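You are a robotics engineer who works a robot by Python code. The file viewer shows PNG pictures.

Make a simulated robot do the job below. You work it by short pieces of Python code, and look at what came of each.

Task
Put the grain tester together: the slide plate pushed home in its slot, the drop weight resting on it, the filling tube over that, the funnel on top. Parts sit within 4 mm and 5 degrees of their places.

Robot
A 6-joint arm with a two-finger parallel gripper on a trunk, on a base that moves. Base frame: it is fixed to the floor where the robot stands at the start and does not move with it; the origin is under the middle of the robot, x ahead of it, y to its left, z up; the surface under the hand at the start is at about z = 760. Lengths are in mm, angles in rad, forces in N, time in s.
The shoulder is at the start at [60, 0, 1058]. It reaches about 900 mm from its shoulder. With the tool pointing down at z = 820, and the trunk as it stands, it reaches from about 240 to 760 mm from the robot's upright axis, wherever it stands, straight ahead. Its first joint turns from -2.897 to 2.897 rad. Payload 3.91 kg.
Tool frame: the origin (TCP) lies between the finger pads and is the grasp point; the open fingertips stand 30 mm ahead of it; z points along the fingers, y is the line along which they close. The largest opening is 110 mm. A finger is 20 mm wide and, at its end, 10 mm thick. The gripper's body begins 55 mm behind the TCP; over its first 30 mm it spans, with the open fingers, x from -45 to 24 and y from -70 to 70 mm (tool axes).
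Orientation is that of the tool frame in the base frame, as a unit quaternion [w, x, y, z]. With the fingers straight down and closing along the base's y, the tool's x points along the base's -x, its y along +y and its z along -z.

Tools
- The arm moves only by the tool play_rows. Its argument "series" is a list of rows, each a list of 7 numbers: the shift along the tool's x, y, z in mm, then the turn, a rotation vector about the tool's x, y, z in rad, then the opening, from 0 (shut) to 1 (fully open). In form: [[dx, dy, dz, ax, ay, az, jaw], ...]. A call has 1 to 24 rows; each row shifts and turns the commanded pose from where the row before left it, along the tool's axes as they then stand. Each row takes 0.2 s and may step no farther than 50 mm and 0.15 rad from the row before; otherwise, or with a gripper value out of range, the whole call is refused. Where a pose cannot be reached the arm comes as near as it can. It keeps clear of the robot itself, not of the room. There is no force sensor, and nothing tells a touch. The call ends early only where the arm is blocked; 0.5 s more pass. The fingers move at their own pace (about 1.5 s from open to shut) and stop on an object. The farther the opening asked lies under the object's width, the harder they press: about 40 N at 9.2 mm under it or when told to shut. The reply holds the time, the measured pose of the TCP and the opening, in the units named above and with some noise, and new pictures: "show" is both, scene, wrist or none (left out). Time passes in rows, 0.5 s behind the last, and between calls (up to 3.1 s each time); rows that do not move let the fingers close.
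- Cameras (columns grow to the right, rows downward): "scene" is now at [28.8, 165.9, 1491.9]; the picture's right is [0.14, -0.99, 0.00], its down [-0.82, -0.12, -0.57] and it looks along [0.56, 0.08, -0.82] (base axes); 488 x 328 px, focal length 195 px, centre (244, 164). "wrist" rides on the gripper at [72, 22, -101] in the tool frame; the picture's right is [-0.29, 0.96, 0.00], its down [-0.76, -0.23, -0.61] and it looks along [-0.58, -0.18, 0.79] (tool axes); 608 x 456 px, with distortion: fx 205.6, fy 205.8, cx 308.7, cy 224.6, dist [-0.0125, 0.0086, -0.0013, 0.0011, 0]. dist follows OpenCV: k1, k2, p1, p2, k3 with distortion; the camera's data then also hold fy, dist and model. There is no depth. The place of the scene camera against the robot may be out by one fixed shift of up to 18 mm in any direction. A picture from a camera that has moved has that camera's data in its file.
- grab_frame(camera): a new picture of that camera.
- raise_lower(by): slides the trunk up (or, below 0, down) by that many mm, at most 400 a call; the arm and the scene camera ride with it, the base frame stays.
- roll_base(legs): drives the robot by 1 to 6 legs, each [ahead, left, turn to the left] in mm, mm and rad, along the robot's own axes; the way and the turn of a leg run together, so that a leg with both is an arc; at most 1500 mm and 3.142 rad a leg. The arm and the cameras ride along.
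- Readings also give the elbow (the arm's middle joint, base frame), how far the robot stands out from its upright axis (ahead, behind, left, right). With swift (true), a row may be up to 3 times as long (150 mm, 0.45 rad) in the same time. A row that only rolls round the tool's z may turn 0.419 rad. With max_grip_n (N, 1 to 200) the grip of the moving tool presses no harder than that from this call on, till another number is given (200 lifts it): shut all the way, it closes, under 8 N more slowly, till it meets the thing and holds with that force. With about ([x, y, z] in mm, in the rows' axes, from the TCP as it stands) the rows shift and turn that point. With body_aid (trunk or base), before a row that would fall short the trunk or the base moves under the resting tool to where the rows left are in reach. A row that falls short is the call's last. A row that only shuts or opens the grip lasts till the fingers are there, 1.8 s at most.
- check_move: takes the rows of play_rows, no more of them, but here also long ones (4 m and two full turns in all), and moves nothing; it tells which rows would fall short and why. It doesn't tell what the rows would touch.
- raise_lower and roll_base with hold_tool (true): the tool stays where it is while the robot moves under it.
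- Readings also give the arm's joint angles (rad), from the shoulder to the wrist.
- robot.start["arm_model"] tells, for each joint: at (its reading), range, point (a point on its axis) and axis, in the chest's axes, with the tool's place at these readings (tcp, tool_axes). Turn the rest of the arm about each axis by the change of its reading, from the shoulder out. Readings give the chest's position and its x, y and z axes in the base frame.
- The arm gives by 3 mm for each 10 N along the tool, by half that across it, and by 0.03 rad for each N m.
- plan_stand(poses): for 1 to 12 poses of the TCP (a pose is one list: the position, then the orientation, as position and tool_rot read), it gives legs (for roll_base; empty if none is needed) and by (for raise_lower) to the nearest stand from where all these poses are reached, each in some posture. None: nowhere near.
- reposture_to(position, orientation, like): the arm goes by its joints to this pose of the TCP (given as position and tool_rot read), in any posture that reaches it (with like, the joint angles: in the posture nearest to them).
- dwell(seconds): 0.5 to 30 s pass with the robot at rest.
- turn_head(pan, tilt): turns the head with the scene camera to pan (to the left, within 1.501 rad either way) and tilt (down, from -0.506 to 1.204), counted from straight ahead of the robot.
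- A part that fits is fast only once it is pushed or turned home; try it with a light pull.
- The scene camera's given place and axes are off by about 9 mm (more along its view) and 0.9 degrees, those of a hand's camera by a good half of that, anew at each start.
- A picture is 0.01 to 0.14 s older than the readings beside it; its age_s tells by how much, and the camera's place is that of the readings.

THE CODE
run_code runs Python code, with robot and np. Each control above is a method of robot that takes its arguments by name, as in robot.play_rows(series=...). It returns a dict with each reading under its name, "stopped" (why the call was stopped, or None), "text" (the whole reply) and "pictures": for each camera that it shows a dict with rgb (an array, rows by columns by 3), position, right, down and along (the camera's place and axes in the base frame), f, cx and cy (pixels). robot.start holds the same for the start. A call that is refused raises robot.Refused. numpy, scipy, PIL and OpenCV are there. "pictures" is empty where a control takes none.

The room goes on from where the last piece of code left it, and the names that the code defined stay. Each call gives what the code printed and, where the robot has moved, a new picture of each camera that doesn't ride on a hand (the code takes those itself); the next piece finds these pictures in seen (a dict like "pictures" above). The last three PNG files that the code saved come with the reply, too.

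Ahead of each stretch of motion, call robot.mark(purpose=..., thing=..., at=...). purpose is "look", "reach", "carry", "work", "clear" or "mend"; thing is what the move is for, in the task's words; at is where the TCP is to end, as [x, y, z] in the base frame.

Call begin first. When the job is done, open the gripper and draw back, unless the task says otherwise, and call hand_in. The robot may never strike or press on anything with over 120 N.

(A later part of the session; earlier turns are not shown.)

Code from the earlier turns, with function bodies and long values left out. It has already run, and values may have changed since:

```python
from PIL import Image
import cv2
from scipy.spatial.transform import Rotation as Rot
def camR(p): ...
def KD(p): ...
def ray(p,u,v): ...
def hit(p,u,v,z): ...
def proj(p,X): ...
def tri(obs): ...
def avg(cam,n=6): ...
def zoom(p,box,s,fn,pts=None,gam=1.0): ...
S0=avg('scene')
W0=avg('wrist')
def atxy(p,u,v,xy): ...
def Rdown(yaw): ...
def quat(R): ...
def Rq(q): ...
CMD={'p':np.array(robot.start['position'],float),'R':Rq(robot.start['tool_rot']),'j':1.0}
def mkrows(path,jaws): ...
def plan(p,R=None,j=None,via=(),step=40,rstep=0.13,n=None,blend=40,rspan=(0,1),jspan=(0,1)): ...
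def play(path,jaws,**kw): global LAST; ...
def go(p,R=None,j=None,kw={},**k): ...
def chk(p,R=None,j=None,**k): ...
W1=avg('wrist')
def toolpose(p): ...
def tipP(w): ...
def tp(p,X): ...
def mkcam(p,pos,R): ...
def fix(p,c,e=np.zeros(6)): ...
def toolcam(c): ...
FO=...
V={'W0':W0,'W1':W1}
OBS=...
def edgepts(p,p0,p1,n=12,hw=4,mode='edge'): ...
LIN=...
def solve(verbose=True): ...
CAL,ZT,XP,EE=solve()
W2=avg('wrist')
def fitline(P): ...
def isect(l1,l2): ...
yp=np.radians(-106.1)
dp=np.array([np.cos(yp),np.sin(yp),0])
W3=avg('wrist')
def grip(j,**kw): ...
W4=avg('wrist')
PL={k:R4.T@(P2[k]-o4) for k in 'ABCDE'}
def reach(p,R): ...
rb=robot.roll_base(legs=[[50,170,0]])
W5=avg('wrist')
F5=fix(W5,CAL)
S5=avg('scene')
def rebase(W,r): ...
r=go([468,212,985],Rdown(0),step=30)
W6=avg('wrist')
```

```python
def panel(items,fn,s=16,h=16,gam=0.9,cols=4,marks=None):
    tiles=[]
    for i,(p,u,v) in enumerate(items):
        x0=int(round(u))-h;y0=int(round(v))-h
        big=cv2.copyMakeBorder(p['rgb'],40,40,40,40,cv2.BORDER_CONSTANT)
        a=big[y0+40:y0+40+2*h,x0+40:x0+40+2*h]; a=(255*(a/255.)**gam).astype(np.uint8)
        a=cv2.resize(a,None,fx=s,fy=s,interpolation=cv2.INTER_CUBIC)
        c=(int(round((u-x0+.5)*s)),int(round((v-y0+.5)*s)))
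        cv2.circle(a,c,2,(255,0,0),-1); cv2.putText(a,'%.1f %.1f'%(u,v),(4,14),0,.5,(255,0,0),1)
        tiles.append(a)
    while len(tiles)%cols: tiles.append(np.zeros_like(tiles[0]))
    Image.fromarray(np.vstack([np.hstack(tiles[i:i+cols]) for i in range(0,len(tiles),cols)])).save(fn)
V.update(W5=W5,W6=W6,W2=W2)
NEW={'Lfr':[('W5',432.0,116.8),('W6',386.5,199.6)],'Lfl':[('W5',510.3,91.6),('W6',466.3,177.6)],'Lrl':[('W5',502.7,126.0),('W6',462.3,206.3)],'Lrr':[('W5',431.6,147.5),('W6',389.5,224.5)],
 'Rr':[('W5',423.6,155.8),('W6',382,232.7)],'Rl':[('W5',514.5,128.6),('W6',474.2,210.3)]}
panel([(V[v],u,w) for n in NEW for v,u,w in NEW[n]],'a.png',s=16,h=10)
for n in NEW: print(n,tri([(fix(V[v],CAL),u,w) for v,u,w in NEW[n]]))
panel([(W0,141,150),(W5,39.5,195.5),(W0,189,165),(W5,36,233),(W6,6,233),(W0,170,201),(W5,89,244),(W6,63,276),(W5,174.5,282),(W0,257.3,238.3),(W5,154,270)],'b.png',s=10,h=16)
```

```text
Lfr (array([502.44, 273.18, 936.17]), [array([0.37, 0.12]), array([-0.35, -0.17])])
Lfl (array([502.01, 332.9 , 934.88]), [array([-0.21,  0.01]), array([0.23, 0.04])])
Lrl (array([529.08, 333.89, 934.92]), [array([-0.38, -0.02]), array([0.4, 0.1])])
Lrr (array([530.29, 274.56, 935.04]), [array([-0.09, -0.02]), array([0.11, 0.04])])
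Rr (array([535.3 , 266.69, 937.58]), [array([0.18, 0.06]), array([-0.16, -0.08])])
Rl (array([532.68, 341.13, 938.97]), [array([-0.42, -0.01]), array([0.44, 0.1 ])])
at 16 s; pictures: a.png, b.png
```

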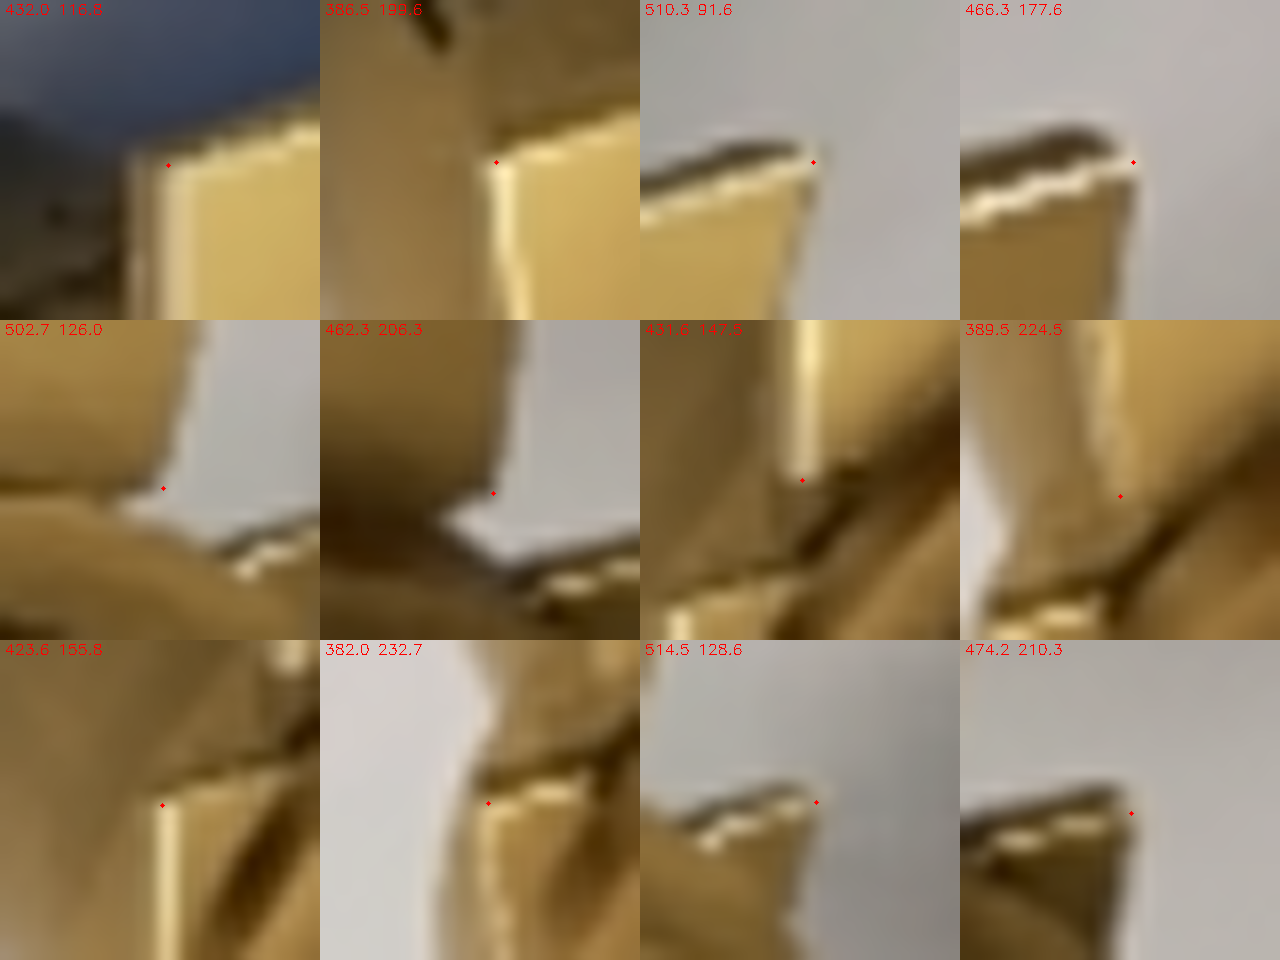

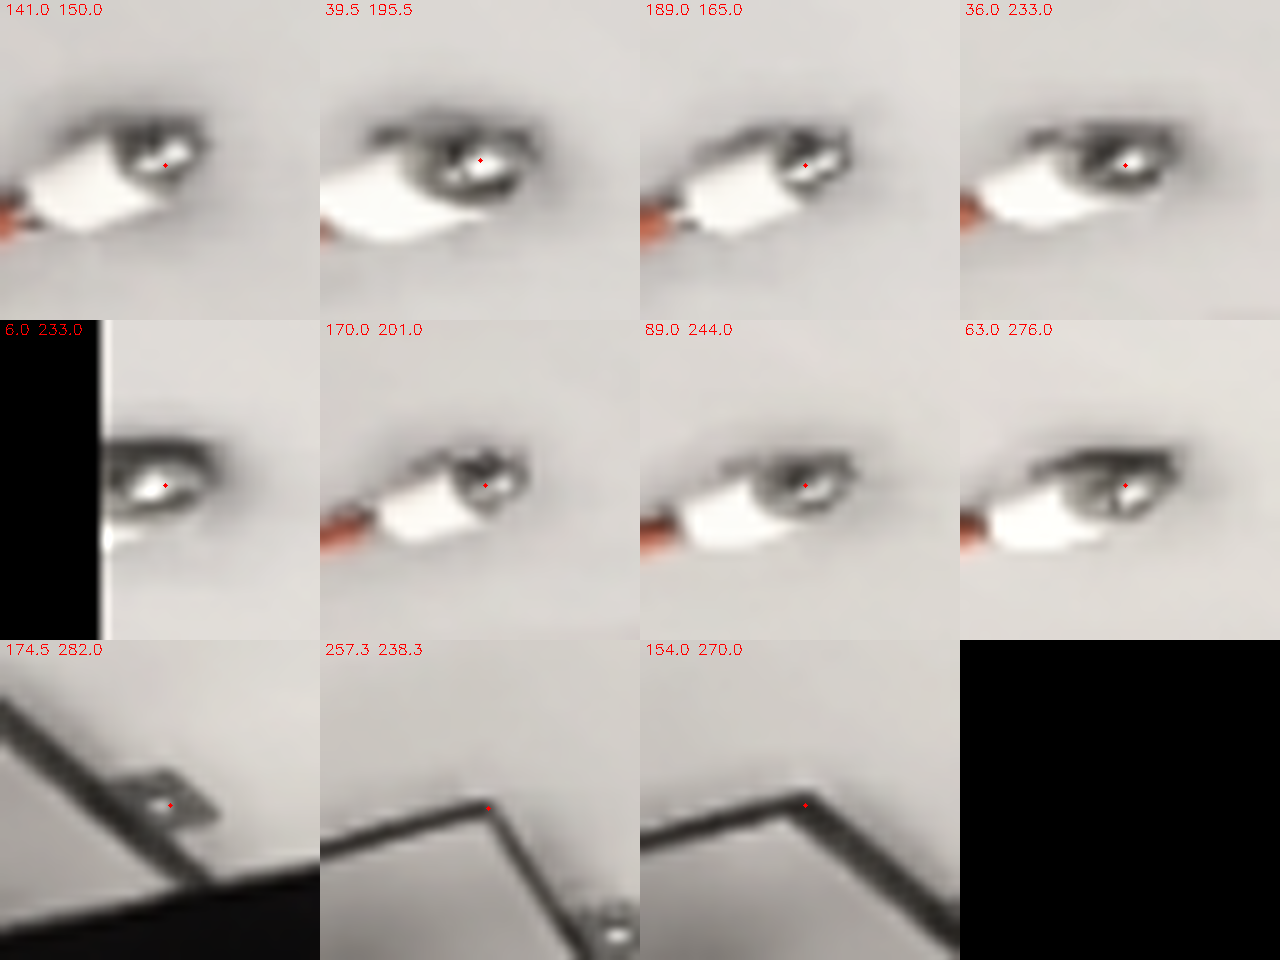

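```python
V.update(W3=W3)
OBS.update(NEW)
OBS['Lfl']=[('W5',510.2,91.6),('W6',465.9,177.6)]
OBS['Rl']=[('W5',514.3,128.6),('W6',473.8,210.5)]
OBS.pop('corner',None)
OBS['screw']=[('W0',270.3,251),('W1',504.3,254),('W5',173.7,282.1),('W2',552.3,312)]
OBS['tab']=[('W0',274.3,252.8),('W1',512.6,245.8),('W5',179.3,283),('W2',564.8,303.8)]
OBS['c1']=[('W0',141.3,149.2),('W5',39.5,195.7),('W6',4.8,233.1)]
OBS['c3']=[('W0',170.8,201),('W5',89.7,244.5),('W6',63.3,276.7)]
def corner(p,a0,a1,b0,b1,hw=2.5): return isect(fitline(edgepts(p,a0,a1,hw=hw)),fitline(edgepts(p,b0,b1,hw=hw)))
panel([(W2,235.6,64.6),(W2,347,28.6),(W3,253.6,185.8),(W3,332,162.3),(W4,254.2,186.1),(W4,332.2,162.7),(W1,273.2,136.7),(W1,328.7,118.3)],'a.png',s=16,h=10,gam=1.5)
OBS['A2']=[('W2',235.6,64.6),('W3',253.6,185.8)]
OBS['B2']=[('W2',347,28.6),('W3',332,162.3)]
LIN['edge']=LIN['edge'][:2]+[('W5',edgepts(W5,(30,77),(168,4))),('W6',edgepts(W6,(6,111),(175,27)))]
LIN['seam']=LIN['seam'][:2]+[('W5',edgepts(W5,(26,89),(204,270),mode='dark')),('W6',edgepts(W6,(8,155),(168,285),mode='dark')),('W2',edgepts(W2,(514,262),(602,236),mode='dark',hw=6))]
FO+= [(43.9,-1,1,260.0,191.5),(43.9,-1,-1,271.2,213.5),(43.9,1,1,326.3,171.8)]
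CAL2,ZT,XP,EE=solve()
print(EE)
```

```text
c [-7.56  5.41  6.32] [-6.96 -4.8   5.2 ] sd [0.75 0.34 0.98] [1.48 3.11 2.48] f [-0.24 -0.04  1.31] zt 760.0112148749897 1.378274311792711 [[ 327.91   -0.03]
 [-241.96    0.02]]
prior [-1.5  1.1  1.3 -0.8 -0.5  0.6 -0.5 -0.1  1.3  0.   0.4  0.1  0.1  0.  -0.6  0.5 -0.7 -0.1 -1.   0.1 -0.  -0.5  0.1  0.1  0.  -1.9  0.1 -0.5 -0.6
 -0.1  0.3  1.   0.3 -0.2  0.2  0.4  0.5 -0.1 -0.1  0.5  0.5 -0.3 -0.1 -0.  -0.  -0. ]
fing [ 0.1 -0.4  0.9  0.1 -0.1 -0.1  0.4 -1.  -0.7 -0.1  0.1 -0.3 -0.3  1.  -0.3 -0.3  0.2  1.  -0.   0.4]
A [ 0.3  0.4 -0.1  0.1]
B [-1.   0.  -0.1 -0.2]
C [ 0.2  0.3 -0.1  0.2]
D [ 0.2 -0.3  0.2  0.1]
screw [-0.4  0.2 -0.7  0.1  0.5  0.1  0.4 -0.1]
tab [-0.2 -0.4 -0.4  0.6  0.6  0.6  0.2 -0.3]
knob [ 0.2 -0.2  0.1  0.1]
Lfr [ 0.7  0.3 -0.6 -0.3]
Lfl [-0.2 -0.1  0.2  0.1]
Lrl [-0.2 -0.1  0.2  0.1]
Lrr [-0.1 -0.   0.1  0. ]
Rr [ 0.3  0.2 -0.3 -0.2]
Rl [-0.3 -0.2  0.3  0.1]
c1 [  0.7  39.9 -14.    0.1   0.5 -17.5]
c3 [  0.8  33.9 -11.3   0.1   0.4 -14.5]
A2 [-0.2  0.   0.3 -0. ]
B2 [-0.1 -0.   0.1  0. ]
flat [-0.2  0.2 -0.2  0. ]
edge [ 0.   0.1  0.1  0.1  0.1  0.2  0.2  0.3  0.3  0.2  0.3  0.2  0.2  0.2  0.1  0.  -0.1 -0.2 -0.2 -0.3 -0.3 -0.4 -0.5 -0.5 -0.1 -0.1 -0.1 -0.1 -0.
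 -0.  -0.   0.   0.   0.1  0.1 -0.8 -0.1 -0.1 -0.  -0.   0.   0.   0.1  0.1  0.2  0.2  0.3  0.3]
seam [-0.4 -0.3 -0.2 -0.2 -0.  -0.  -0.   0.1  0.1  0.1  0.1  0.1 -0.  -0.1 -0.  -0.1 -0.  -0.1 -0.  -0.1 -0.1 -0.  -0.  -0.  -0.1 -0.1 -0.2 -0.2 -0.2
 -0.2 -0.2 -0.2 -0.3 -0.3 -0.3 -0.4  0.5  0.5  0.5  0.4  0.4  0.4  0.3  0.3  0.3  0.2  0.2  0.2 -0.   0.1  0.   0.1 -0.   0.1  0.   0.1  0.   0.1
  0.   0.1]
A [597.99 -38.13 761.77]
B [652.77 -50.45 762.18]
C [ 577.72 -128.53  761.82]
D [ 584.13 -140.44  762.03]
screw [ 794.74 -337.06  765.85]
tab [ 806.65 -328.29  763.45]
knob [622.38 -57.3  784.1 ]
Lfr [502.6  273.44 935.97]
Lfl [502.11 333.09 934.85]
Lrl [529.23 334.12 934.95]
Lrr [530.37 274.65 935.01]
Rr [535.44 266.77 937.51]
Rl [532.5  340.69 939.58]
c1 [ 487.17 -670.16  612.88]
c3 [ 673.8  -709.11  614.47]
A2 [630.9   17.62 762.81]
B2 [684.15   2.11 762.12]
{'W0': array([ 0.2 ,  0.05,  0.04,  0.  , -0.  ,  0.  ]), 'W1': array([-0.37, -0.07, -0.48,  0.  , -0.  , -0.  ]), 'W5': array([ 0.06,  0.03,  0.01, -0.  ,  0.  , -0.  ]), 'W6': array([-0.29, -0.05,  0.13,  0.  ,  0.  , -0.  ]), 'W2': array([ 0.09,  0.2 ,  0.23, -0.  , -0.  ,  0.  ]), 'W3': array([ 0.23, -0.15, -0.03, -0.  , -0.  , -0.  ])}
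at 16 s; pictures: a.png
```

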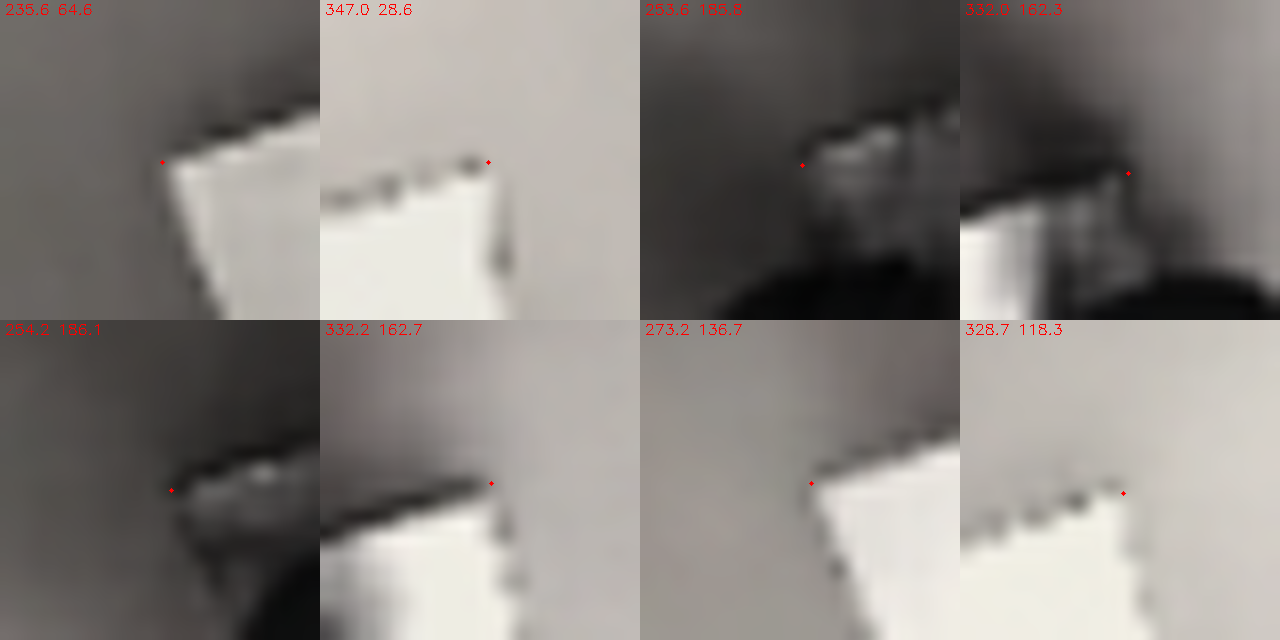

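```python
OBS['c1']=[('W0',190,165),('W5',39.5,195.7),('W6',4.8,233.1)]
OBS['c3']=[('W0',170.8,201),('W5',36.4,233)]
CAL,ZT,XP,EE=solve(False); print(CAL[:3],CAL[3:]*1000,ZT)
for k in ('A','B','A2','B2','c1','c3')+tuple(NEW): print(k,XP[k])
F5=fix(W5,CAL,EE['W5']);F6=fix(W6,CAL,EE['W6'])
def circ(c,r,z,n=90):
    t=np.linspace(0,2*np.pi,n,endpoint=False); return np.c_[c[0]+r*np.cos(t),c[1]+r*np.sin(t),np.full(n,z)]
def fitc(P):
    P=np.array(P)[:,:2]; s=np.linalg.lstsq(np.c_[2*P,np.ones(len(P))],(P**2).sum(1),rcond=None)[0]
    rr=np.sqrt(s[2]+s[:2]@s[:2]); return s[:2],rr,np.std(np.linalg.norm(P-s[:2],axis=1))
def z5(x,y): return (405+x/8-.5,80+y/8-.5)
def z6(x,y): return (340+x/8-.5,130+y/8-.5)
outer5=[z5(*a) for a in[(255,850),(280,740),(350,645),(450,560),(570,497),(720,460),(830,482),(900,560),(916,640),(880,770),(790,880),(650,970),(480,1017),(350,1005),(275,940)]]
outer6=[z6(*a) for a in[(580,880),(680,828),(800,788),(900,775),(990,783)]]
for z in(952,956,958,960,962,964):
    print(z,fitc([hit(F5,u,v,z) for u,v in outer5]),fitc([hit(F5,u,v,z) for u,v in outer5]+[hit(F6,u,v,z) for u,v in outer6]))
fl5=[z5(*a) for a in[(155,820),(185,690),(280,555),(400,460),(540,395),(680,370),(790,392)]]
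fl6=[z6(*a) for a in[(375,925),(450,830),(560,745),(700,680),(860,648),(980,668)]]
for z in(940,942,944,946,948):
    print(z,fitc([hit(F5,u,v,z) for u,v in fl5]+[hit(F6,u,v,z) for u,v in fl6]))
# long edges of ledge and rail
for nm,F,a,b,z in[('front5',F5,(436,115.6),(506,93),935),('front6',F6,(390,198.7),(462,178.7),935)]:
    P=[hit(F,u,v,z) for u,v in edgepts(dict(rgb=255-F['rgb']),a,b,hw=1.6,mode='dark',n=20)]; m,d=fitline(P); print(nm,m,np.degrees(np.arctan(-d[0]/d[1])))
a,b=hit(F5,423.6,155.8,938.5),hit(F5,423.0,199.7,938.5);print(a,b,np.degrees(np.arctan2(*(b-a)[1::-1])))
```

```text
[-7.54  5.36  6.4 ] [-6.57 -4.82  3.78] 760.1278067047433
A [597.91 -38.11 761.8 ]
B [652.66 -50.32 762.24]
A2 [630.81  17.59 762.75]
B2 [684.08   2.16 762.03]
c1 [ 478.44 -401.56  767.13]
c3 [ 547.09 -511.11  767.24]
Lfr [502.46 273.42 936.16]
Lfl [501.79 332.93 935.14]
Lrl [528.9  334.04 935.19]
Lrr [530.21 274.68 935.18]
Rr [535.3  266.82 937.67]
Rl [532.16 340.63 939.79]
952 (array([563.19, 308.48]), np.float64(35.39379865835909), np.float64(0.8521015364962621)) (array([563.99, 308.39]), np.float64(34.97548778007211), np.float64(1.2633655668549035))
956 (array([560.44, 305.67]), np.float64(34.6163525172774), np.float64(0.8333846121630482)) (array([560.72, 305.65]), np.float64(34.480857972476734), np.float64(0.7983128490667228))
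958 (array([559.07, 304.26]), np.float64(34.227629446739684), np.float64(0.8240261499964553)) (array([559.06, 304.29]), np.float64(34.23273678355228), np.float64(0.71955597390938))
960 (array([557.69, 302.85]), np.float64(33.83890637620588), np.float64(0.8146676878298471)) (array([557.37, 302.93]), np.float64(33.98436645436967), np.float64(0.8004055220538693))
962 (array([556.31, 301.44]), np.float64(33.45018330567263), np.float64(0.805309225663221)) (array([555.66, 301.58]), np.float64(33.7360499522542), np.float64(1.0043296638385881))
964 (array([554.94, 300.03]), np.float64(33.061460235125004), np.float64(0.7959507634966316)) (array([553.94, 300.24]), np.float64(33.488161023370886), np.float64(1.2748316013498018))
940 (array([562.69, 307.19]), np.float64(40.20328564211134), np.float64(1.3141108684535956))
942 (array([561.52, 306.21]), np.float64(40.201405830706776), np.float64(1.0306595821719764))
944 (array([560.23, 305.19]), np.float64(40.11846583336936), np.float64(0.795523053825592))
946 (array([558.83, 304.14]), np.float64(39.94577242608953), np.float64(0.6581173383902011))
948 (array([557.3 , 303.04]), np.float64(39.67723104955945), np.float64(0.6785312392961145))
front5 [502.78 304.35] 1.3059532368171693
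front6 [503.07 304.13] 2.1493044957578045
[534.71 266.25 938.5 ] [585.69 267.31 938.5 ] 1.1964240714760435
at 16 s; pictures: none, as the robot has not moved
```

```python
F4=fix(W4,CAL);o4,R4=toolpose(W4);F2=fix(W2,CAL,EE['W2'])
a4,b4=[R4.T@(hit(F4,u,v,762.3)-o4) for u,v in((254.3,186.1),(332.2,162.8))];print(a4,b4,Rot.from_matrix(R4@Rdown(yp).T).as_rotvec()*1000)
P2={k:hit(F2,u,v,762.3) for k,(u,v) in dict(A=(235.7,64.6),B=(347,28.6),C=(290,215),D=(303.5,221.7),E=(362,192)).items()}
print('len',(P2['D']-P2['A'])@dp)
e=edgepts(W5,(281,243),(292,262),hw=2.5); print([np.round(hit(toolcam(CAL),u,v,35.0),1) for u,v in e[::3]])
AX=np.array([559,304.6,0]); ys=np.radians(1.6); ds=np.array([np.cos(ys),np.sin(ys),0]); ls=np.array([-ds[1],ds[0],0])
yoff=(a4[1]+b4[1])/2
def slot(s,z): return AX+s*ds-yoff*ls+[0,0,z]
Rs=Rot.from_rotvec(ls*0.007).as_matrix()@Rdown(ys)
rebase(W6,r)
robot.mark(purpose='carry',thing='slide plate',at=list(slot(-136,972.5)))
p1,j1=plan(slot(-136,972.5),Rs,via=[[420,255,984],slot(-141,980)],step=24,blend=25,rspan=(0,0.7))
r=play(p1,j1)
W7=avg('wrist');F7=fix(W7,CAL);o,R=toolpose(W7);print(o,o-CMD['p'],Rot.from_matrix(R@Rs.T).as_rotvec()*1000)
zoom(W7,(0,0,608,456),2,'a.png',gam=0.8)
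S7=avg('scene');zoom(S7,(235,120,315,200),12,'b.png')
```

```text
[ 12.36 -27.26  35.09] [12.59 28.24 34.85] [-0.16  4.41  0.25]
len 102.40784722960807
[array([-43.6, -31.2,  35. ]), array([-49., -28.,  35.]), array([-55.8, -27.8,  35. ]), array([-62.9, -27.7,  35. ])]
t 17.8 rows 8 pos [422.6, 300.8, 973.4] err [-0.47  0.49  0.9 ] roterr(mrad) [ 0.16 -5.   -1.93] grip 25.1 q [-0.391, 0.342, 0.0, 1.899, 0.0, 0.901, 0.365]
[422.52 300.87 971.62] [-0.55  0.55 -0.88] [-0.21 -5.83 -2.86]
at 18 s; pictures: scene, a.png, b.png
```

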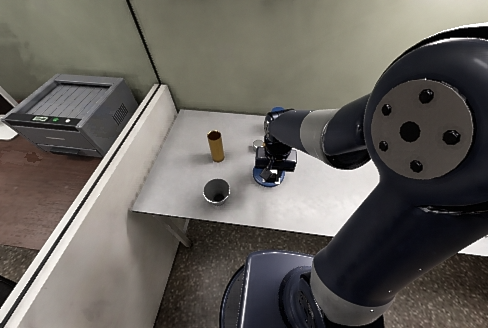

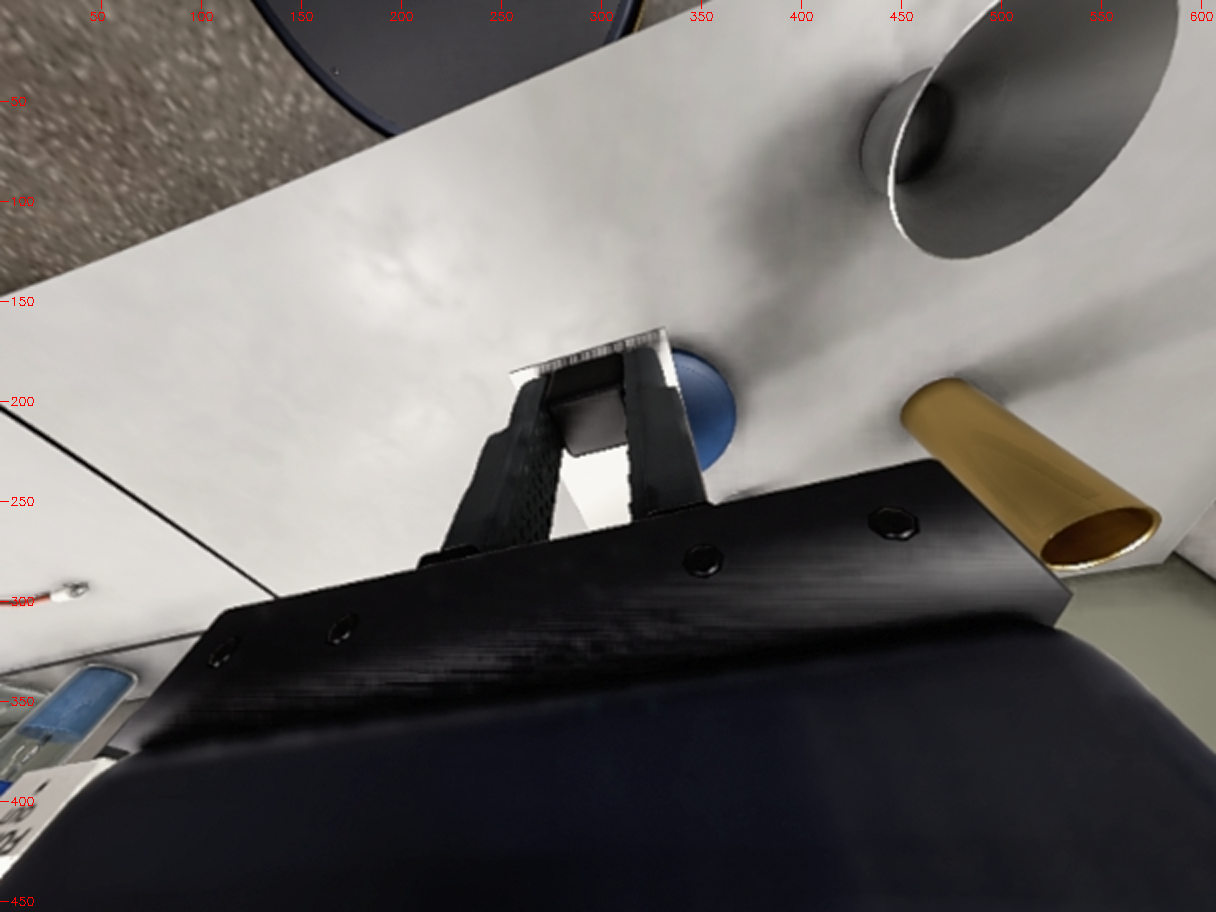

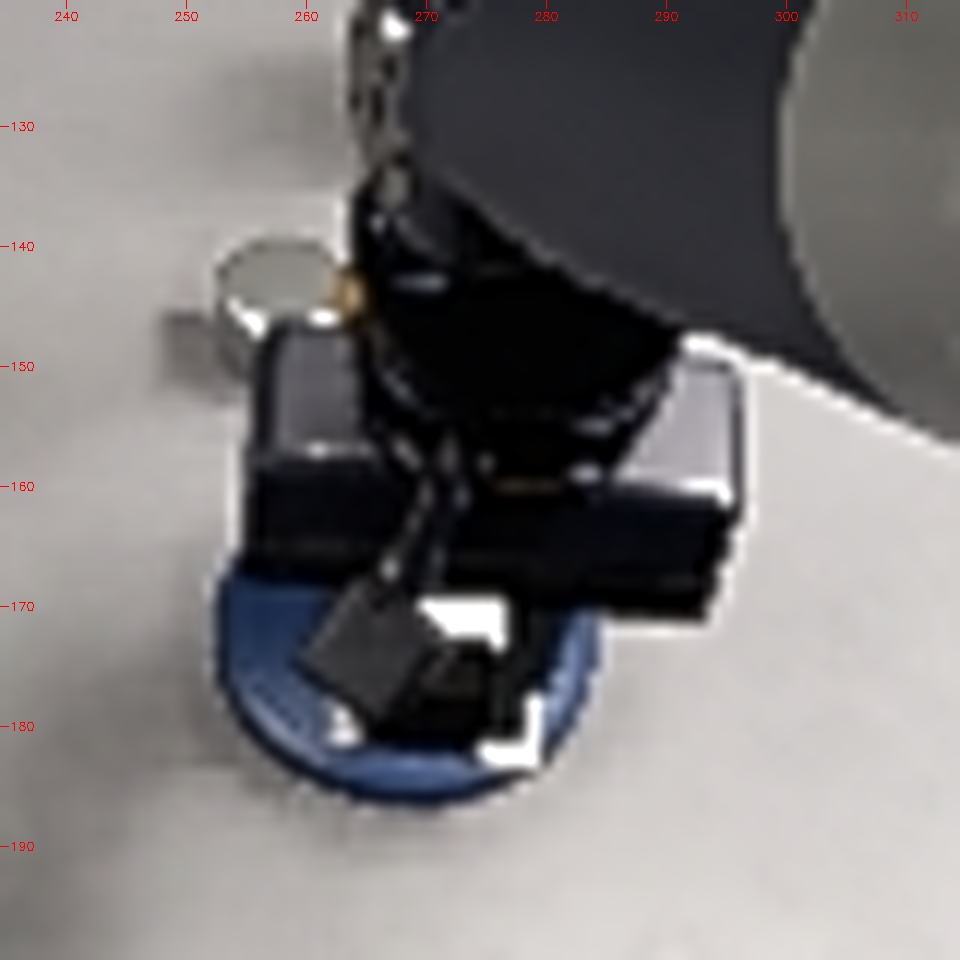

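```python
robot.mark(purpose='work',thing='slide plate',at=list(slot(-118,972.5)))
r=go(slot(-118,972.5),step=5)
def state(Rref=None):
    W=avg('wrist');o,R=toolpose(W); print('tool',o,'d',o-CMD['p'],'rot',Rot.from_matrix(R@CMD['R'].T).as_rotvec()*1000); return W,fix(W,CAL)
W8,F8=state()
ledge=np.array([XP[k] for k in('Lfr','Lfl','Lrl','Lrr')])
def seg(a,b,n=12): return np.linspace(a,b,n)
foot5=[(360,128),(366,107),(381,88),(403,78),(425,77.5),(441,88),(448.5,103),(365,155),(380,167),(395,169.5)]
print(fitc([hit(F5,u,v,764) for u,v in foot5]))
fc,fr,_=fitc([hit(F5,u,v,764) for u,v in foot5])
mod=np.vstack([seg(ledge[0],ledge[1]),seg(ledge[0],ledge[3]),circ(fc,fr,764)])
zoom(W8,(245,150,385,280),8,'a.png',gam=0.8,pts=proj(F8,mod))
zoom(W7,(245,150,385,280),8,'b.png',gam=0.8,pts=proj(F7,mod))
```

```text
t 19.4 rows 7 pos [441.3, 300.5, 973.6] err [ 0.24 -0.32  1.1 ] roterr(mrad) [ 0.13 -3.   -1.93] grip 25.1 q [-0.372, 0.38, 0.0, 1.847, 0.002, 0.918, 0.344]
tool [440.54 301.24 973.97] d [-0.52  0.42  1.47] rot [-0.93 -4.94 -2.33]
(array([561.66, 306.69]), np.float64(71.44862458933858), np.float64(1.090325873716838))
at 19 s; pictures: scene, a.png, b.png
```

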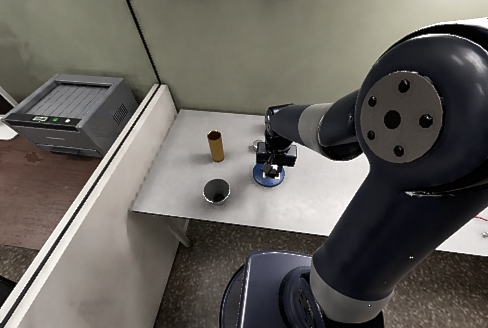

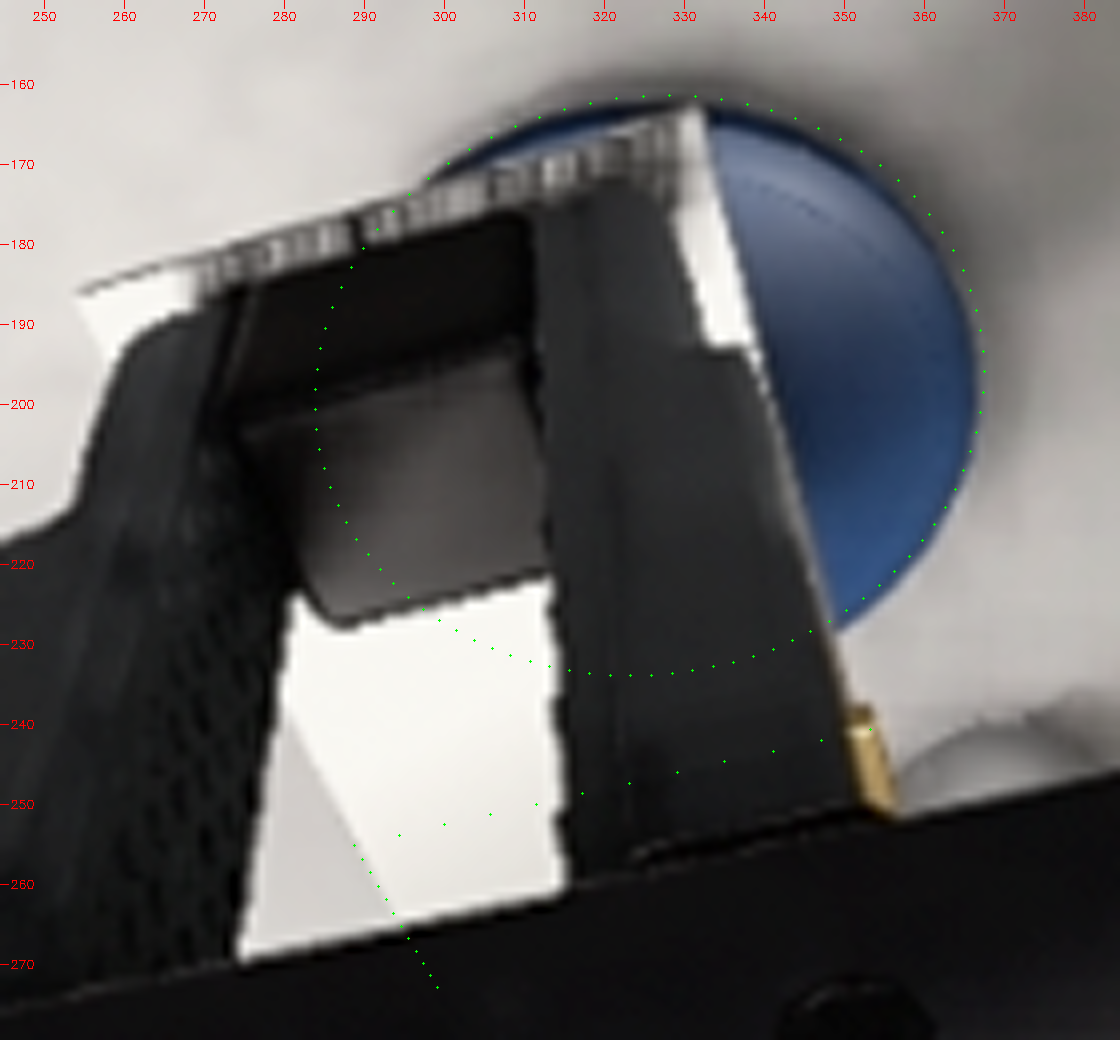

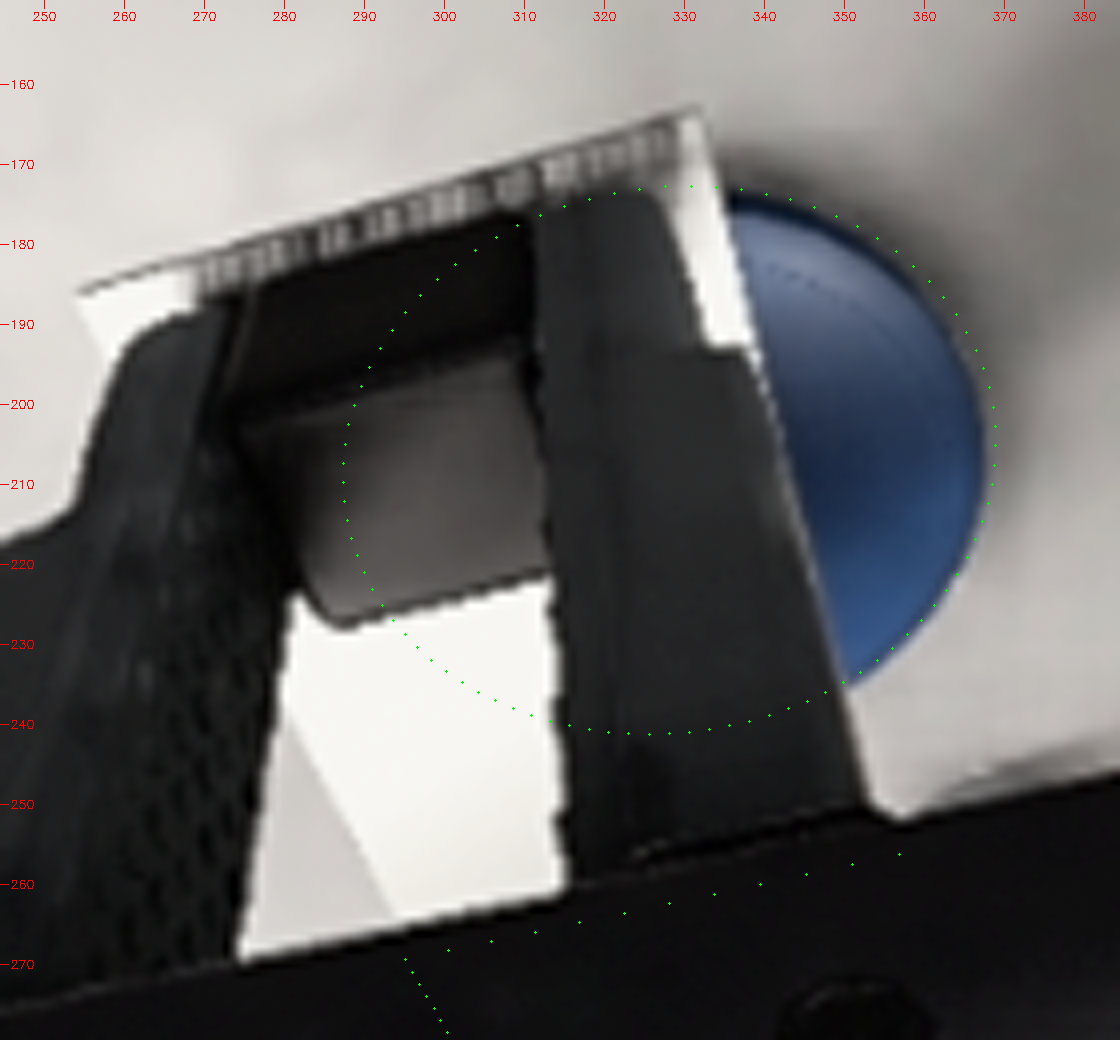

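```python
yoff-=0.4
robot.mark(purpose='work',thing='slide plate',at=list(slot(-64,972.5)))
r=go(slot(-64,972.5),step=8)
W9,F9=state()
mod=np.vstack([seg(ledge[0],ledge[1]),seg(ledge[0],ledge[3]),seg(ledge[1],ledge[2]),circ(fc,fr,764),circ(AX,40,946),circ(AX,34.2,958),XP['Rr'],XP['Rl']])
zoom(W9,(245,115,395,280),7,'a.png',gam=0.8,pts=proj(F9,mod))
```

```text
t 21.7 rows 10 pos [495.5, 303.4, 973.4] err [0.47 0.68 0.9 ] roterr(mrad) [-1.84 -5.03 -1.92] grip 25.1 q [-0.328, 0.494, 0.0, 1.676, 0.0, 0.974, 0.302]
tool [495.32 303.5  973.15] d [0.29 0.78 0.65] rot [ 0.41 -6.38 -0.5 ]
at 22 s; pictures: scene, a.png
```

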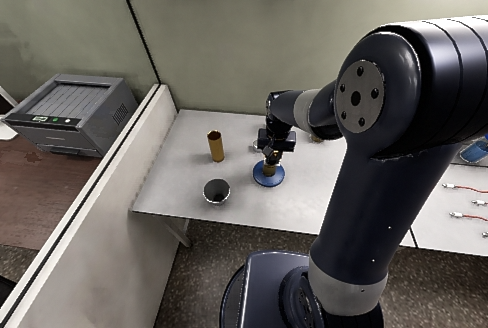

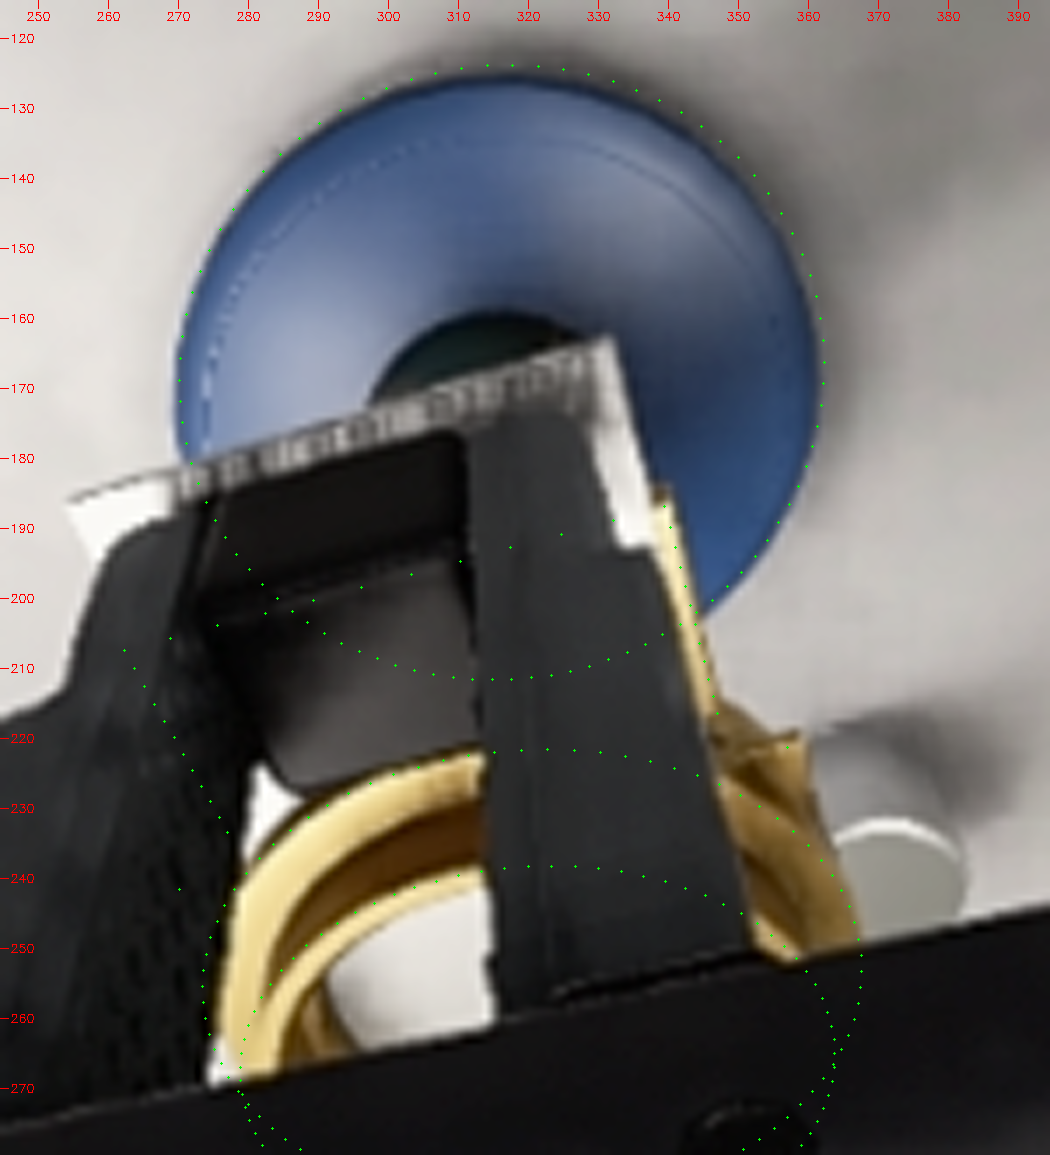

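```python
from scipy.ndimage import map_coordinates
def toolprofile(W,y,z,xs):
    tc=toolcam(CAL); uv=proj(tc,np.c_[xs,np.full(len(xs),y),np.full(len(xs),z)])
    return np.array([map_coordinates(W['rgb'][...,k].astype(float),[uv[:,1],uv[:,0]],order=1) for k in range(3)]).T
def ledge_x(W):
    xs=np.arange(12,-20,-0.1); pr=toolprofile(W,29.3,37.5,xs)[:,0]
    i=np.argmax(pr>0.5*(pr.max()+np.median(pr[:15]))); return xs[i]
def footfit(W):
    F=fix(W,CAL); out=[]
    b=W['rgb'].astype(float); b=np.clip(b[...,0]/(b[...,2]+10),0,1)
    for t in np.radians(np.arange(100,265,5)):
        rr=np.arange(60,82,.2); P=np.c_[AX[0]+rr*np.cos(t),AX[1]+rr*np.sin(t),np.full(len(rr),764)]
        uv=proj(F,P); pr=map_coordinates(b,[uv[:,1],uv[:,0]],order=1); w=np.clip(np.gradient(pr),0,None)**3; out.append((w@P)/w.sum())
    return fitc(out)
print('before',ledge_x(W9),footfit(W9))
robot.mark(purpose='work',thing='slide plate',at=list(slot(-58,972.5)))
r=go(slot(-58,972.5),step=3)
W10,F10=state()
print('after',ledge_x(W10),footfit(W10))
zoom(W10,(245,115,395,280),7,'a.png',gam=0.8,pts=proj(F10,mod))
```

```text
before -6.699999999999932 (array([563.28, 305.37]), np.float64(71.36639602643443), np.float64(0.32850517797512147))
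t 22.8 rows 4 pos [502.1, 303.2, 972.1] err [ 1.07  0.31 -0.4 ] roterr(mrad) [-1.84 -5.03 -1.92] grip 25.1 q [-0.323, 0.506, 0.0, 1.656, 0.0, 0.981, 0.297]
tool [500.75 302.48 972.97] d [-0.27 -0.41  0.47] rot [-0.37 -5.09 -2.54]
after -0.9999999999999538 (array([562.67, 304.28]), np.float64(71.3906093428229), np.float64(0.3212587412900476))
at 23 s; pictures: scene, a.png
```

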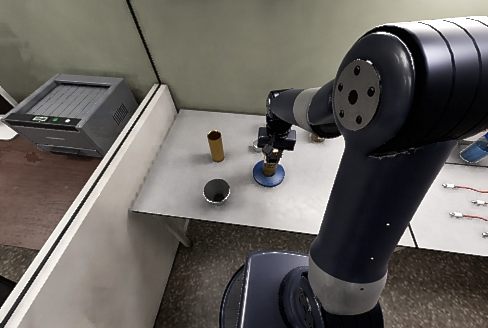

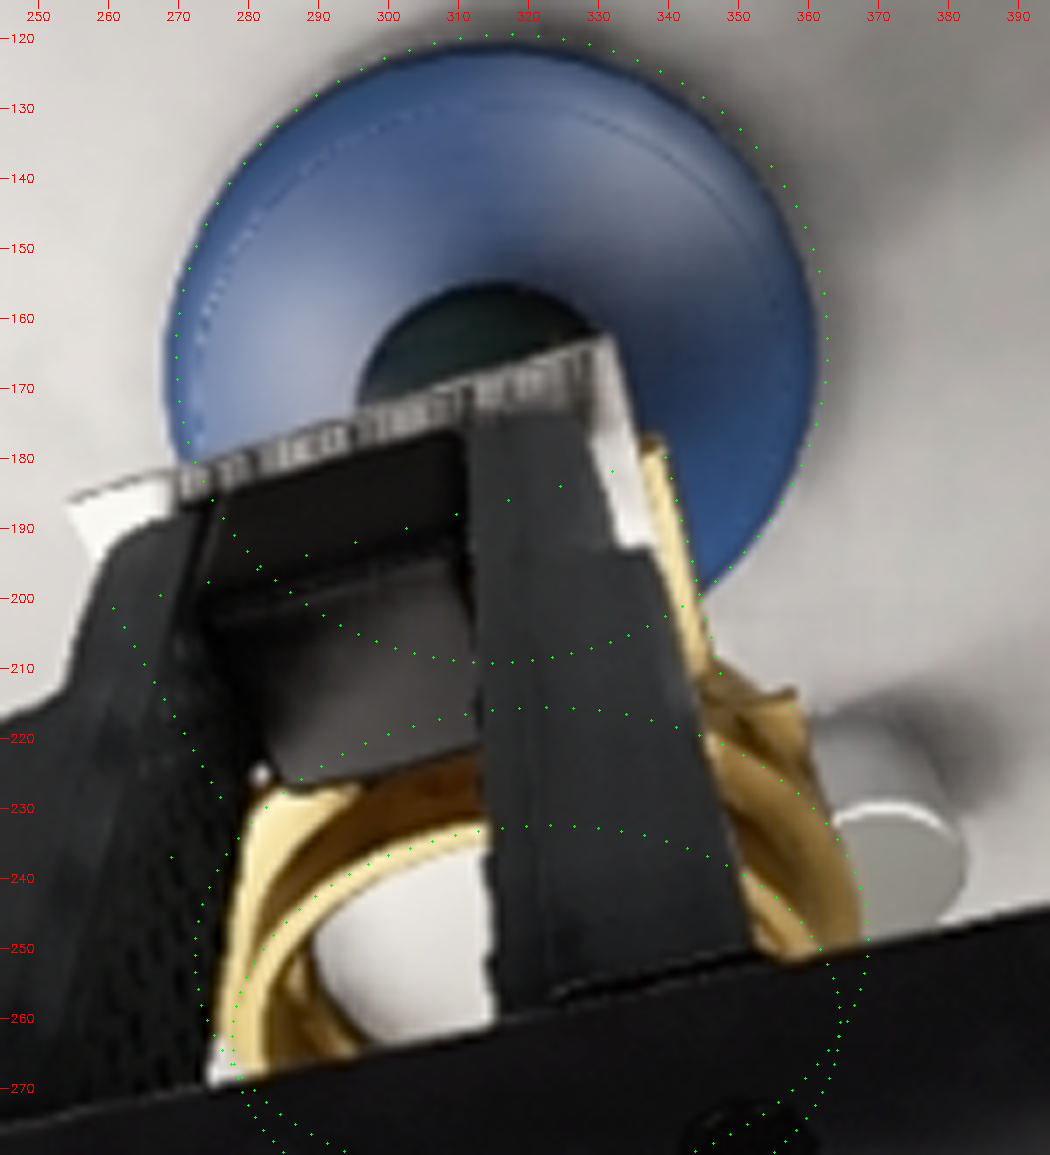

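```python
robot.mark(purpose='work',thing='slide plate',at=list(slot(-54,972.5)))
r=go(slot(-54,972.5),step=2.5)
W11,F11=state()
print('after',ledge_x(W11),footfit(W11))
zoom(W11,(245,105,395,280),7,'a.png',gam=0.8,pts=proj(F11,mod))
```

```text
t 23.5 rows 2 pos [502.5, 303.2, 972.2] err [-2.52  0.2  -0.3 ] roterr(mrad) [ 0.1  -1.   -1.93] grip 25.1 q [-0.323, 0.511, 0.0, 1.649, 0.002, 0.986, 0.295]
tool [501.48 303.87 973.48] d [-3.54  0.86  0.98] rot [-0.4  -2.54 -2.63]
after -0.5999999999999552 (array([563.11, 305.09]), np.float64(71.4130719015682), np.float64(0.2883015744781596))
at 24 s; pictures: scene, a.png
```

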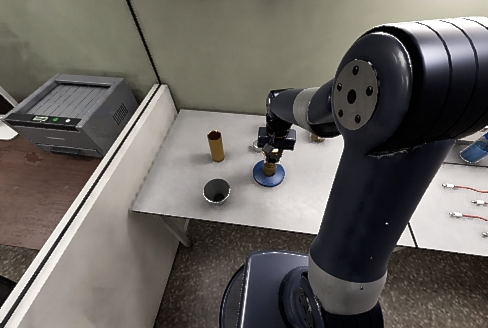

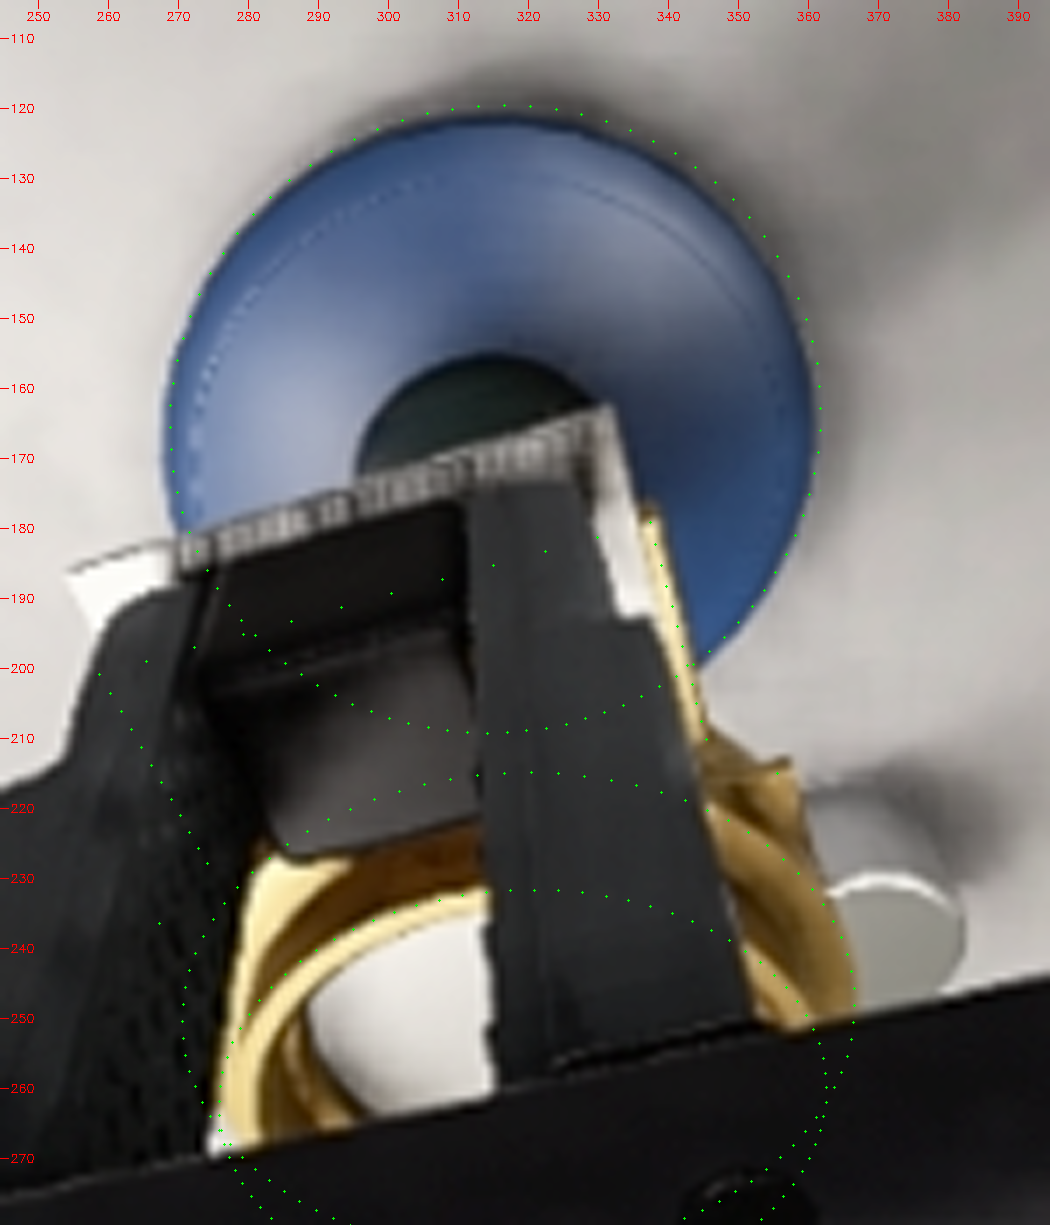

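```python
F0=fix(W0,CAL,EE['W0'])
zoom(W0,(515,135,608,180),12,'a.png',gam=0.9)
zoom(W11,(350,205,395,255),16,'b.png',gam=1.0)
def z0(x,y): return (470+x/5-.5,30+y/5-.5)
top0=[z0(*a) for a in[(328,685),(345,655),(385,622),(425,602),(455,598),(474,618),(462,650),(425,688),(385,710),(350,714)]]
def z11(x,y): return (245+x/7-.5,105+y/7-.5)
top11=[z11(*a) for a in[(830,893),(855,877),(885,872),(920,880),(950,903),(966,940),(958,978)]]
for z in(780,785,788,791,794,797):
    A=[hit(F0,u,v,z) for u,v in top0];B=[hit(F11,u,v,z) for u,v in top11]
    print(z,fitc(A),fitc(B),fitc(A+B)[2])
bot0=[z0(*a) for a in[(262,680),(260,650),(285,615),(320,590),(365,576)]]
print(fitc([hit(F0,u,v,760) for u,v in bot0]),[hit(F0,u,v,760) for u,v in bot0])
zoom(W5,(415,120,525,215),11,'c.png',gam=0.7,pts=proj(F5,np.vstack([circ(AX,34.2,958),circ(AX,29.5,955),circ(AX,25,946),circ(AX,25,935)])))
```

```text
780 (array([709.12, 384.39]), np.float64(25.806213114901073), np.float64(0.6817216199922198)) (array([716.23, 369.82]), np.float64(26.682138471818085), np.float64(1.1035824726947592)) 4.730857666357535
785 (array([705.55, 379.18]), np.float64(25.520763942928934), np.float64(0.6741809215150931)) (array([711.38, 369.12]), np.float64(26.219498264396847), np.float64(1.0844475137661744)) 3.4329821832329577
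788 (array([703.41, 376.06]), np.float64(25.349494439751368), np.float64(0.6696565024289391)) (array([708.48, 368.7 ]), np.float64(25.941914144436524), np.float64(1.0729665382609197)) 2.6864221559670516
791 (array([701.27, 372.93]), np.float64(25.178224936579234), np.float64(0.6651320833426638)) (array([705.57, 368.28]), np.float64(25.66433002003035), np.float64(1.0614855629021367)) 2.011265101971153
794 (array([699.12, 369.81]), np.float64(25.006955433401004), np.float64(0.6606076642564799)) (array([702.66, 367.87]), np.float64(25.386745895599816), np.float64(1.0500045875436819)) 1.4905642121116232
797 (array([696.98, 366.68]), np.float64(24.835685930221246), np.float64(0.6560832451702261)) (array([699.76, 367.45]), np.float64(25.109161771169617), np.float64(1.0385236121850763)) 1.3029155405840447
(array([699.71, 368.51]), np.float64(26.186161093271735), np.float64(0.08165206455553066)) [array([715.65, 347.81, 760.  ]), array([698.75, 342.25, 760.  ]), array([683.57, 347.86, 760.  ]), array([675.46, 358.99, 760.  ]), array([674.46, 375.7 , 760.  ])]
at 24 s; pictures: a.png, b.png, c.png
```

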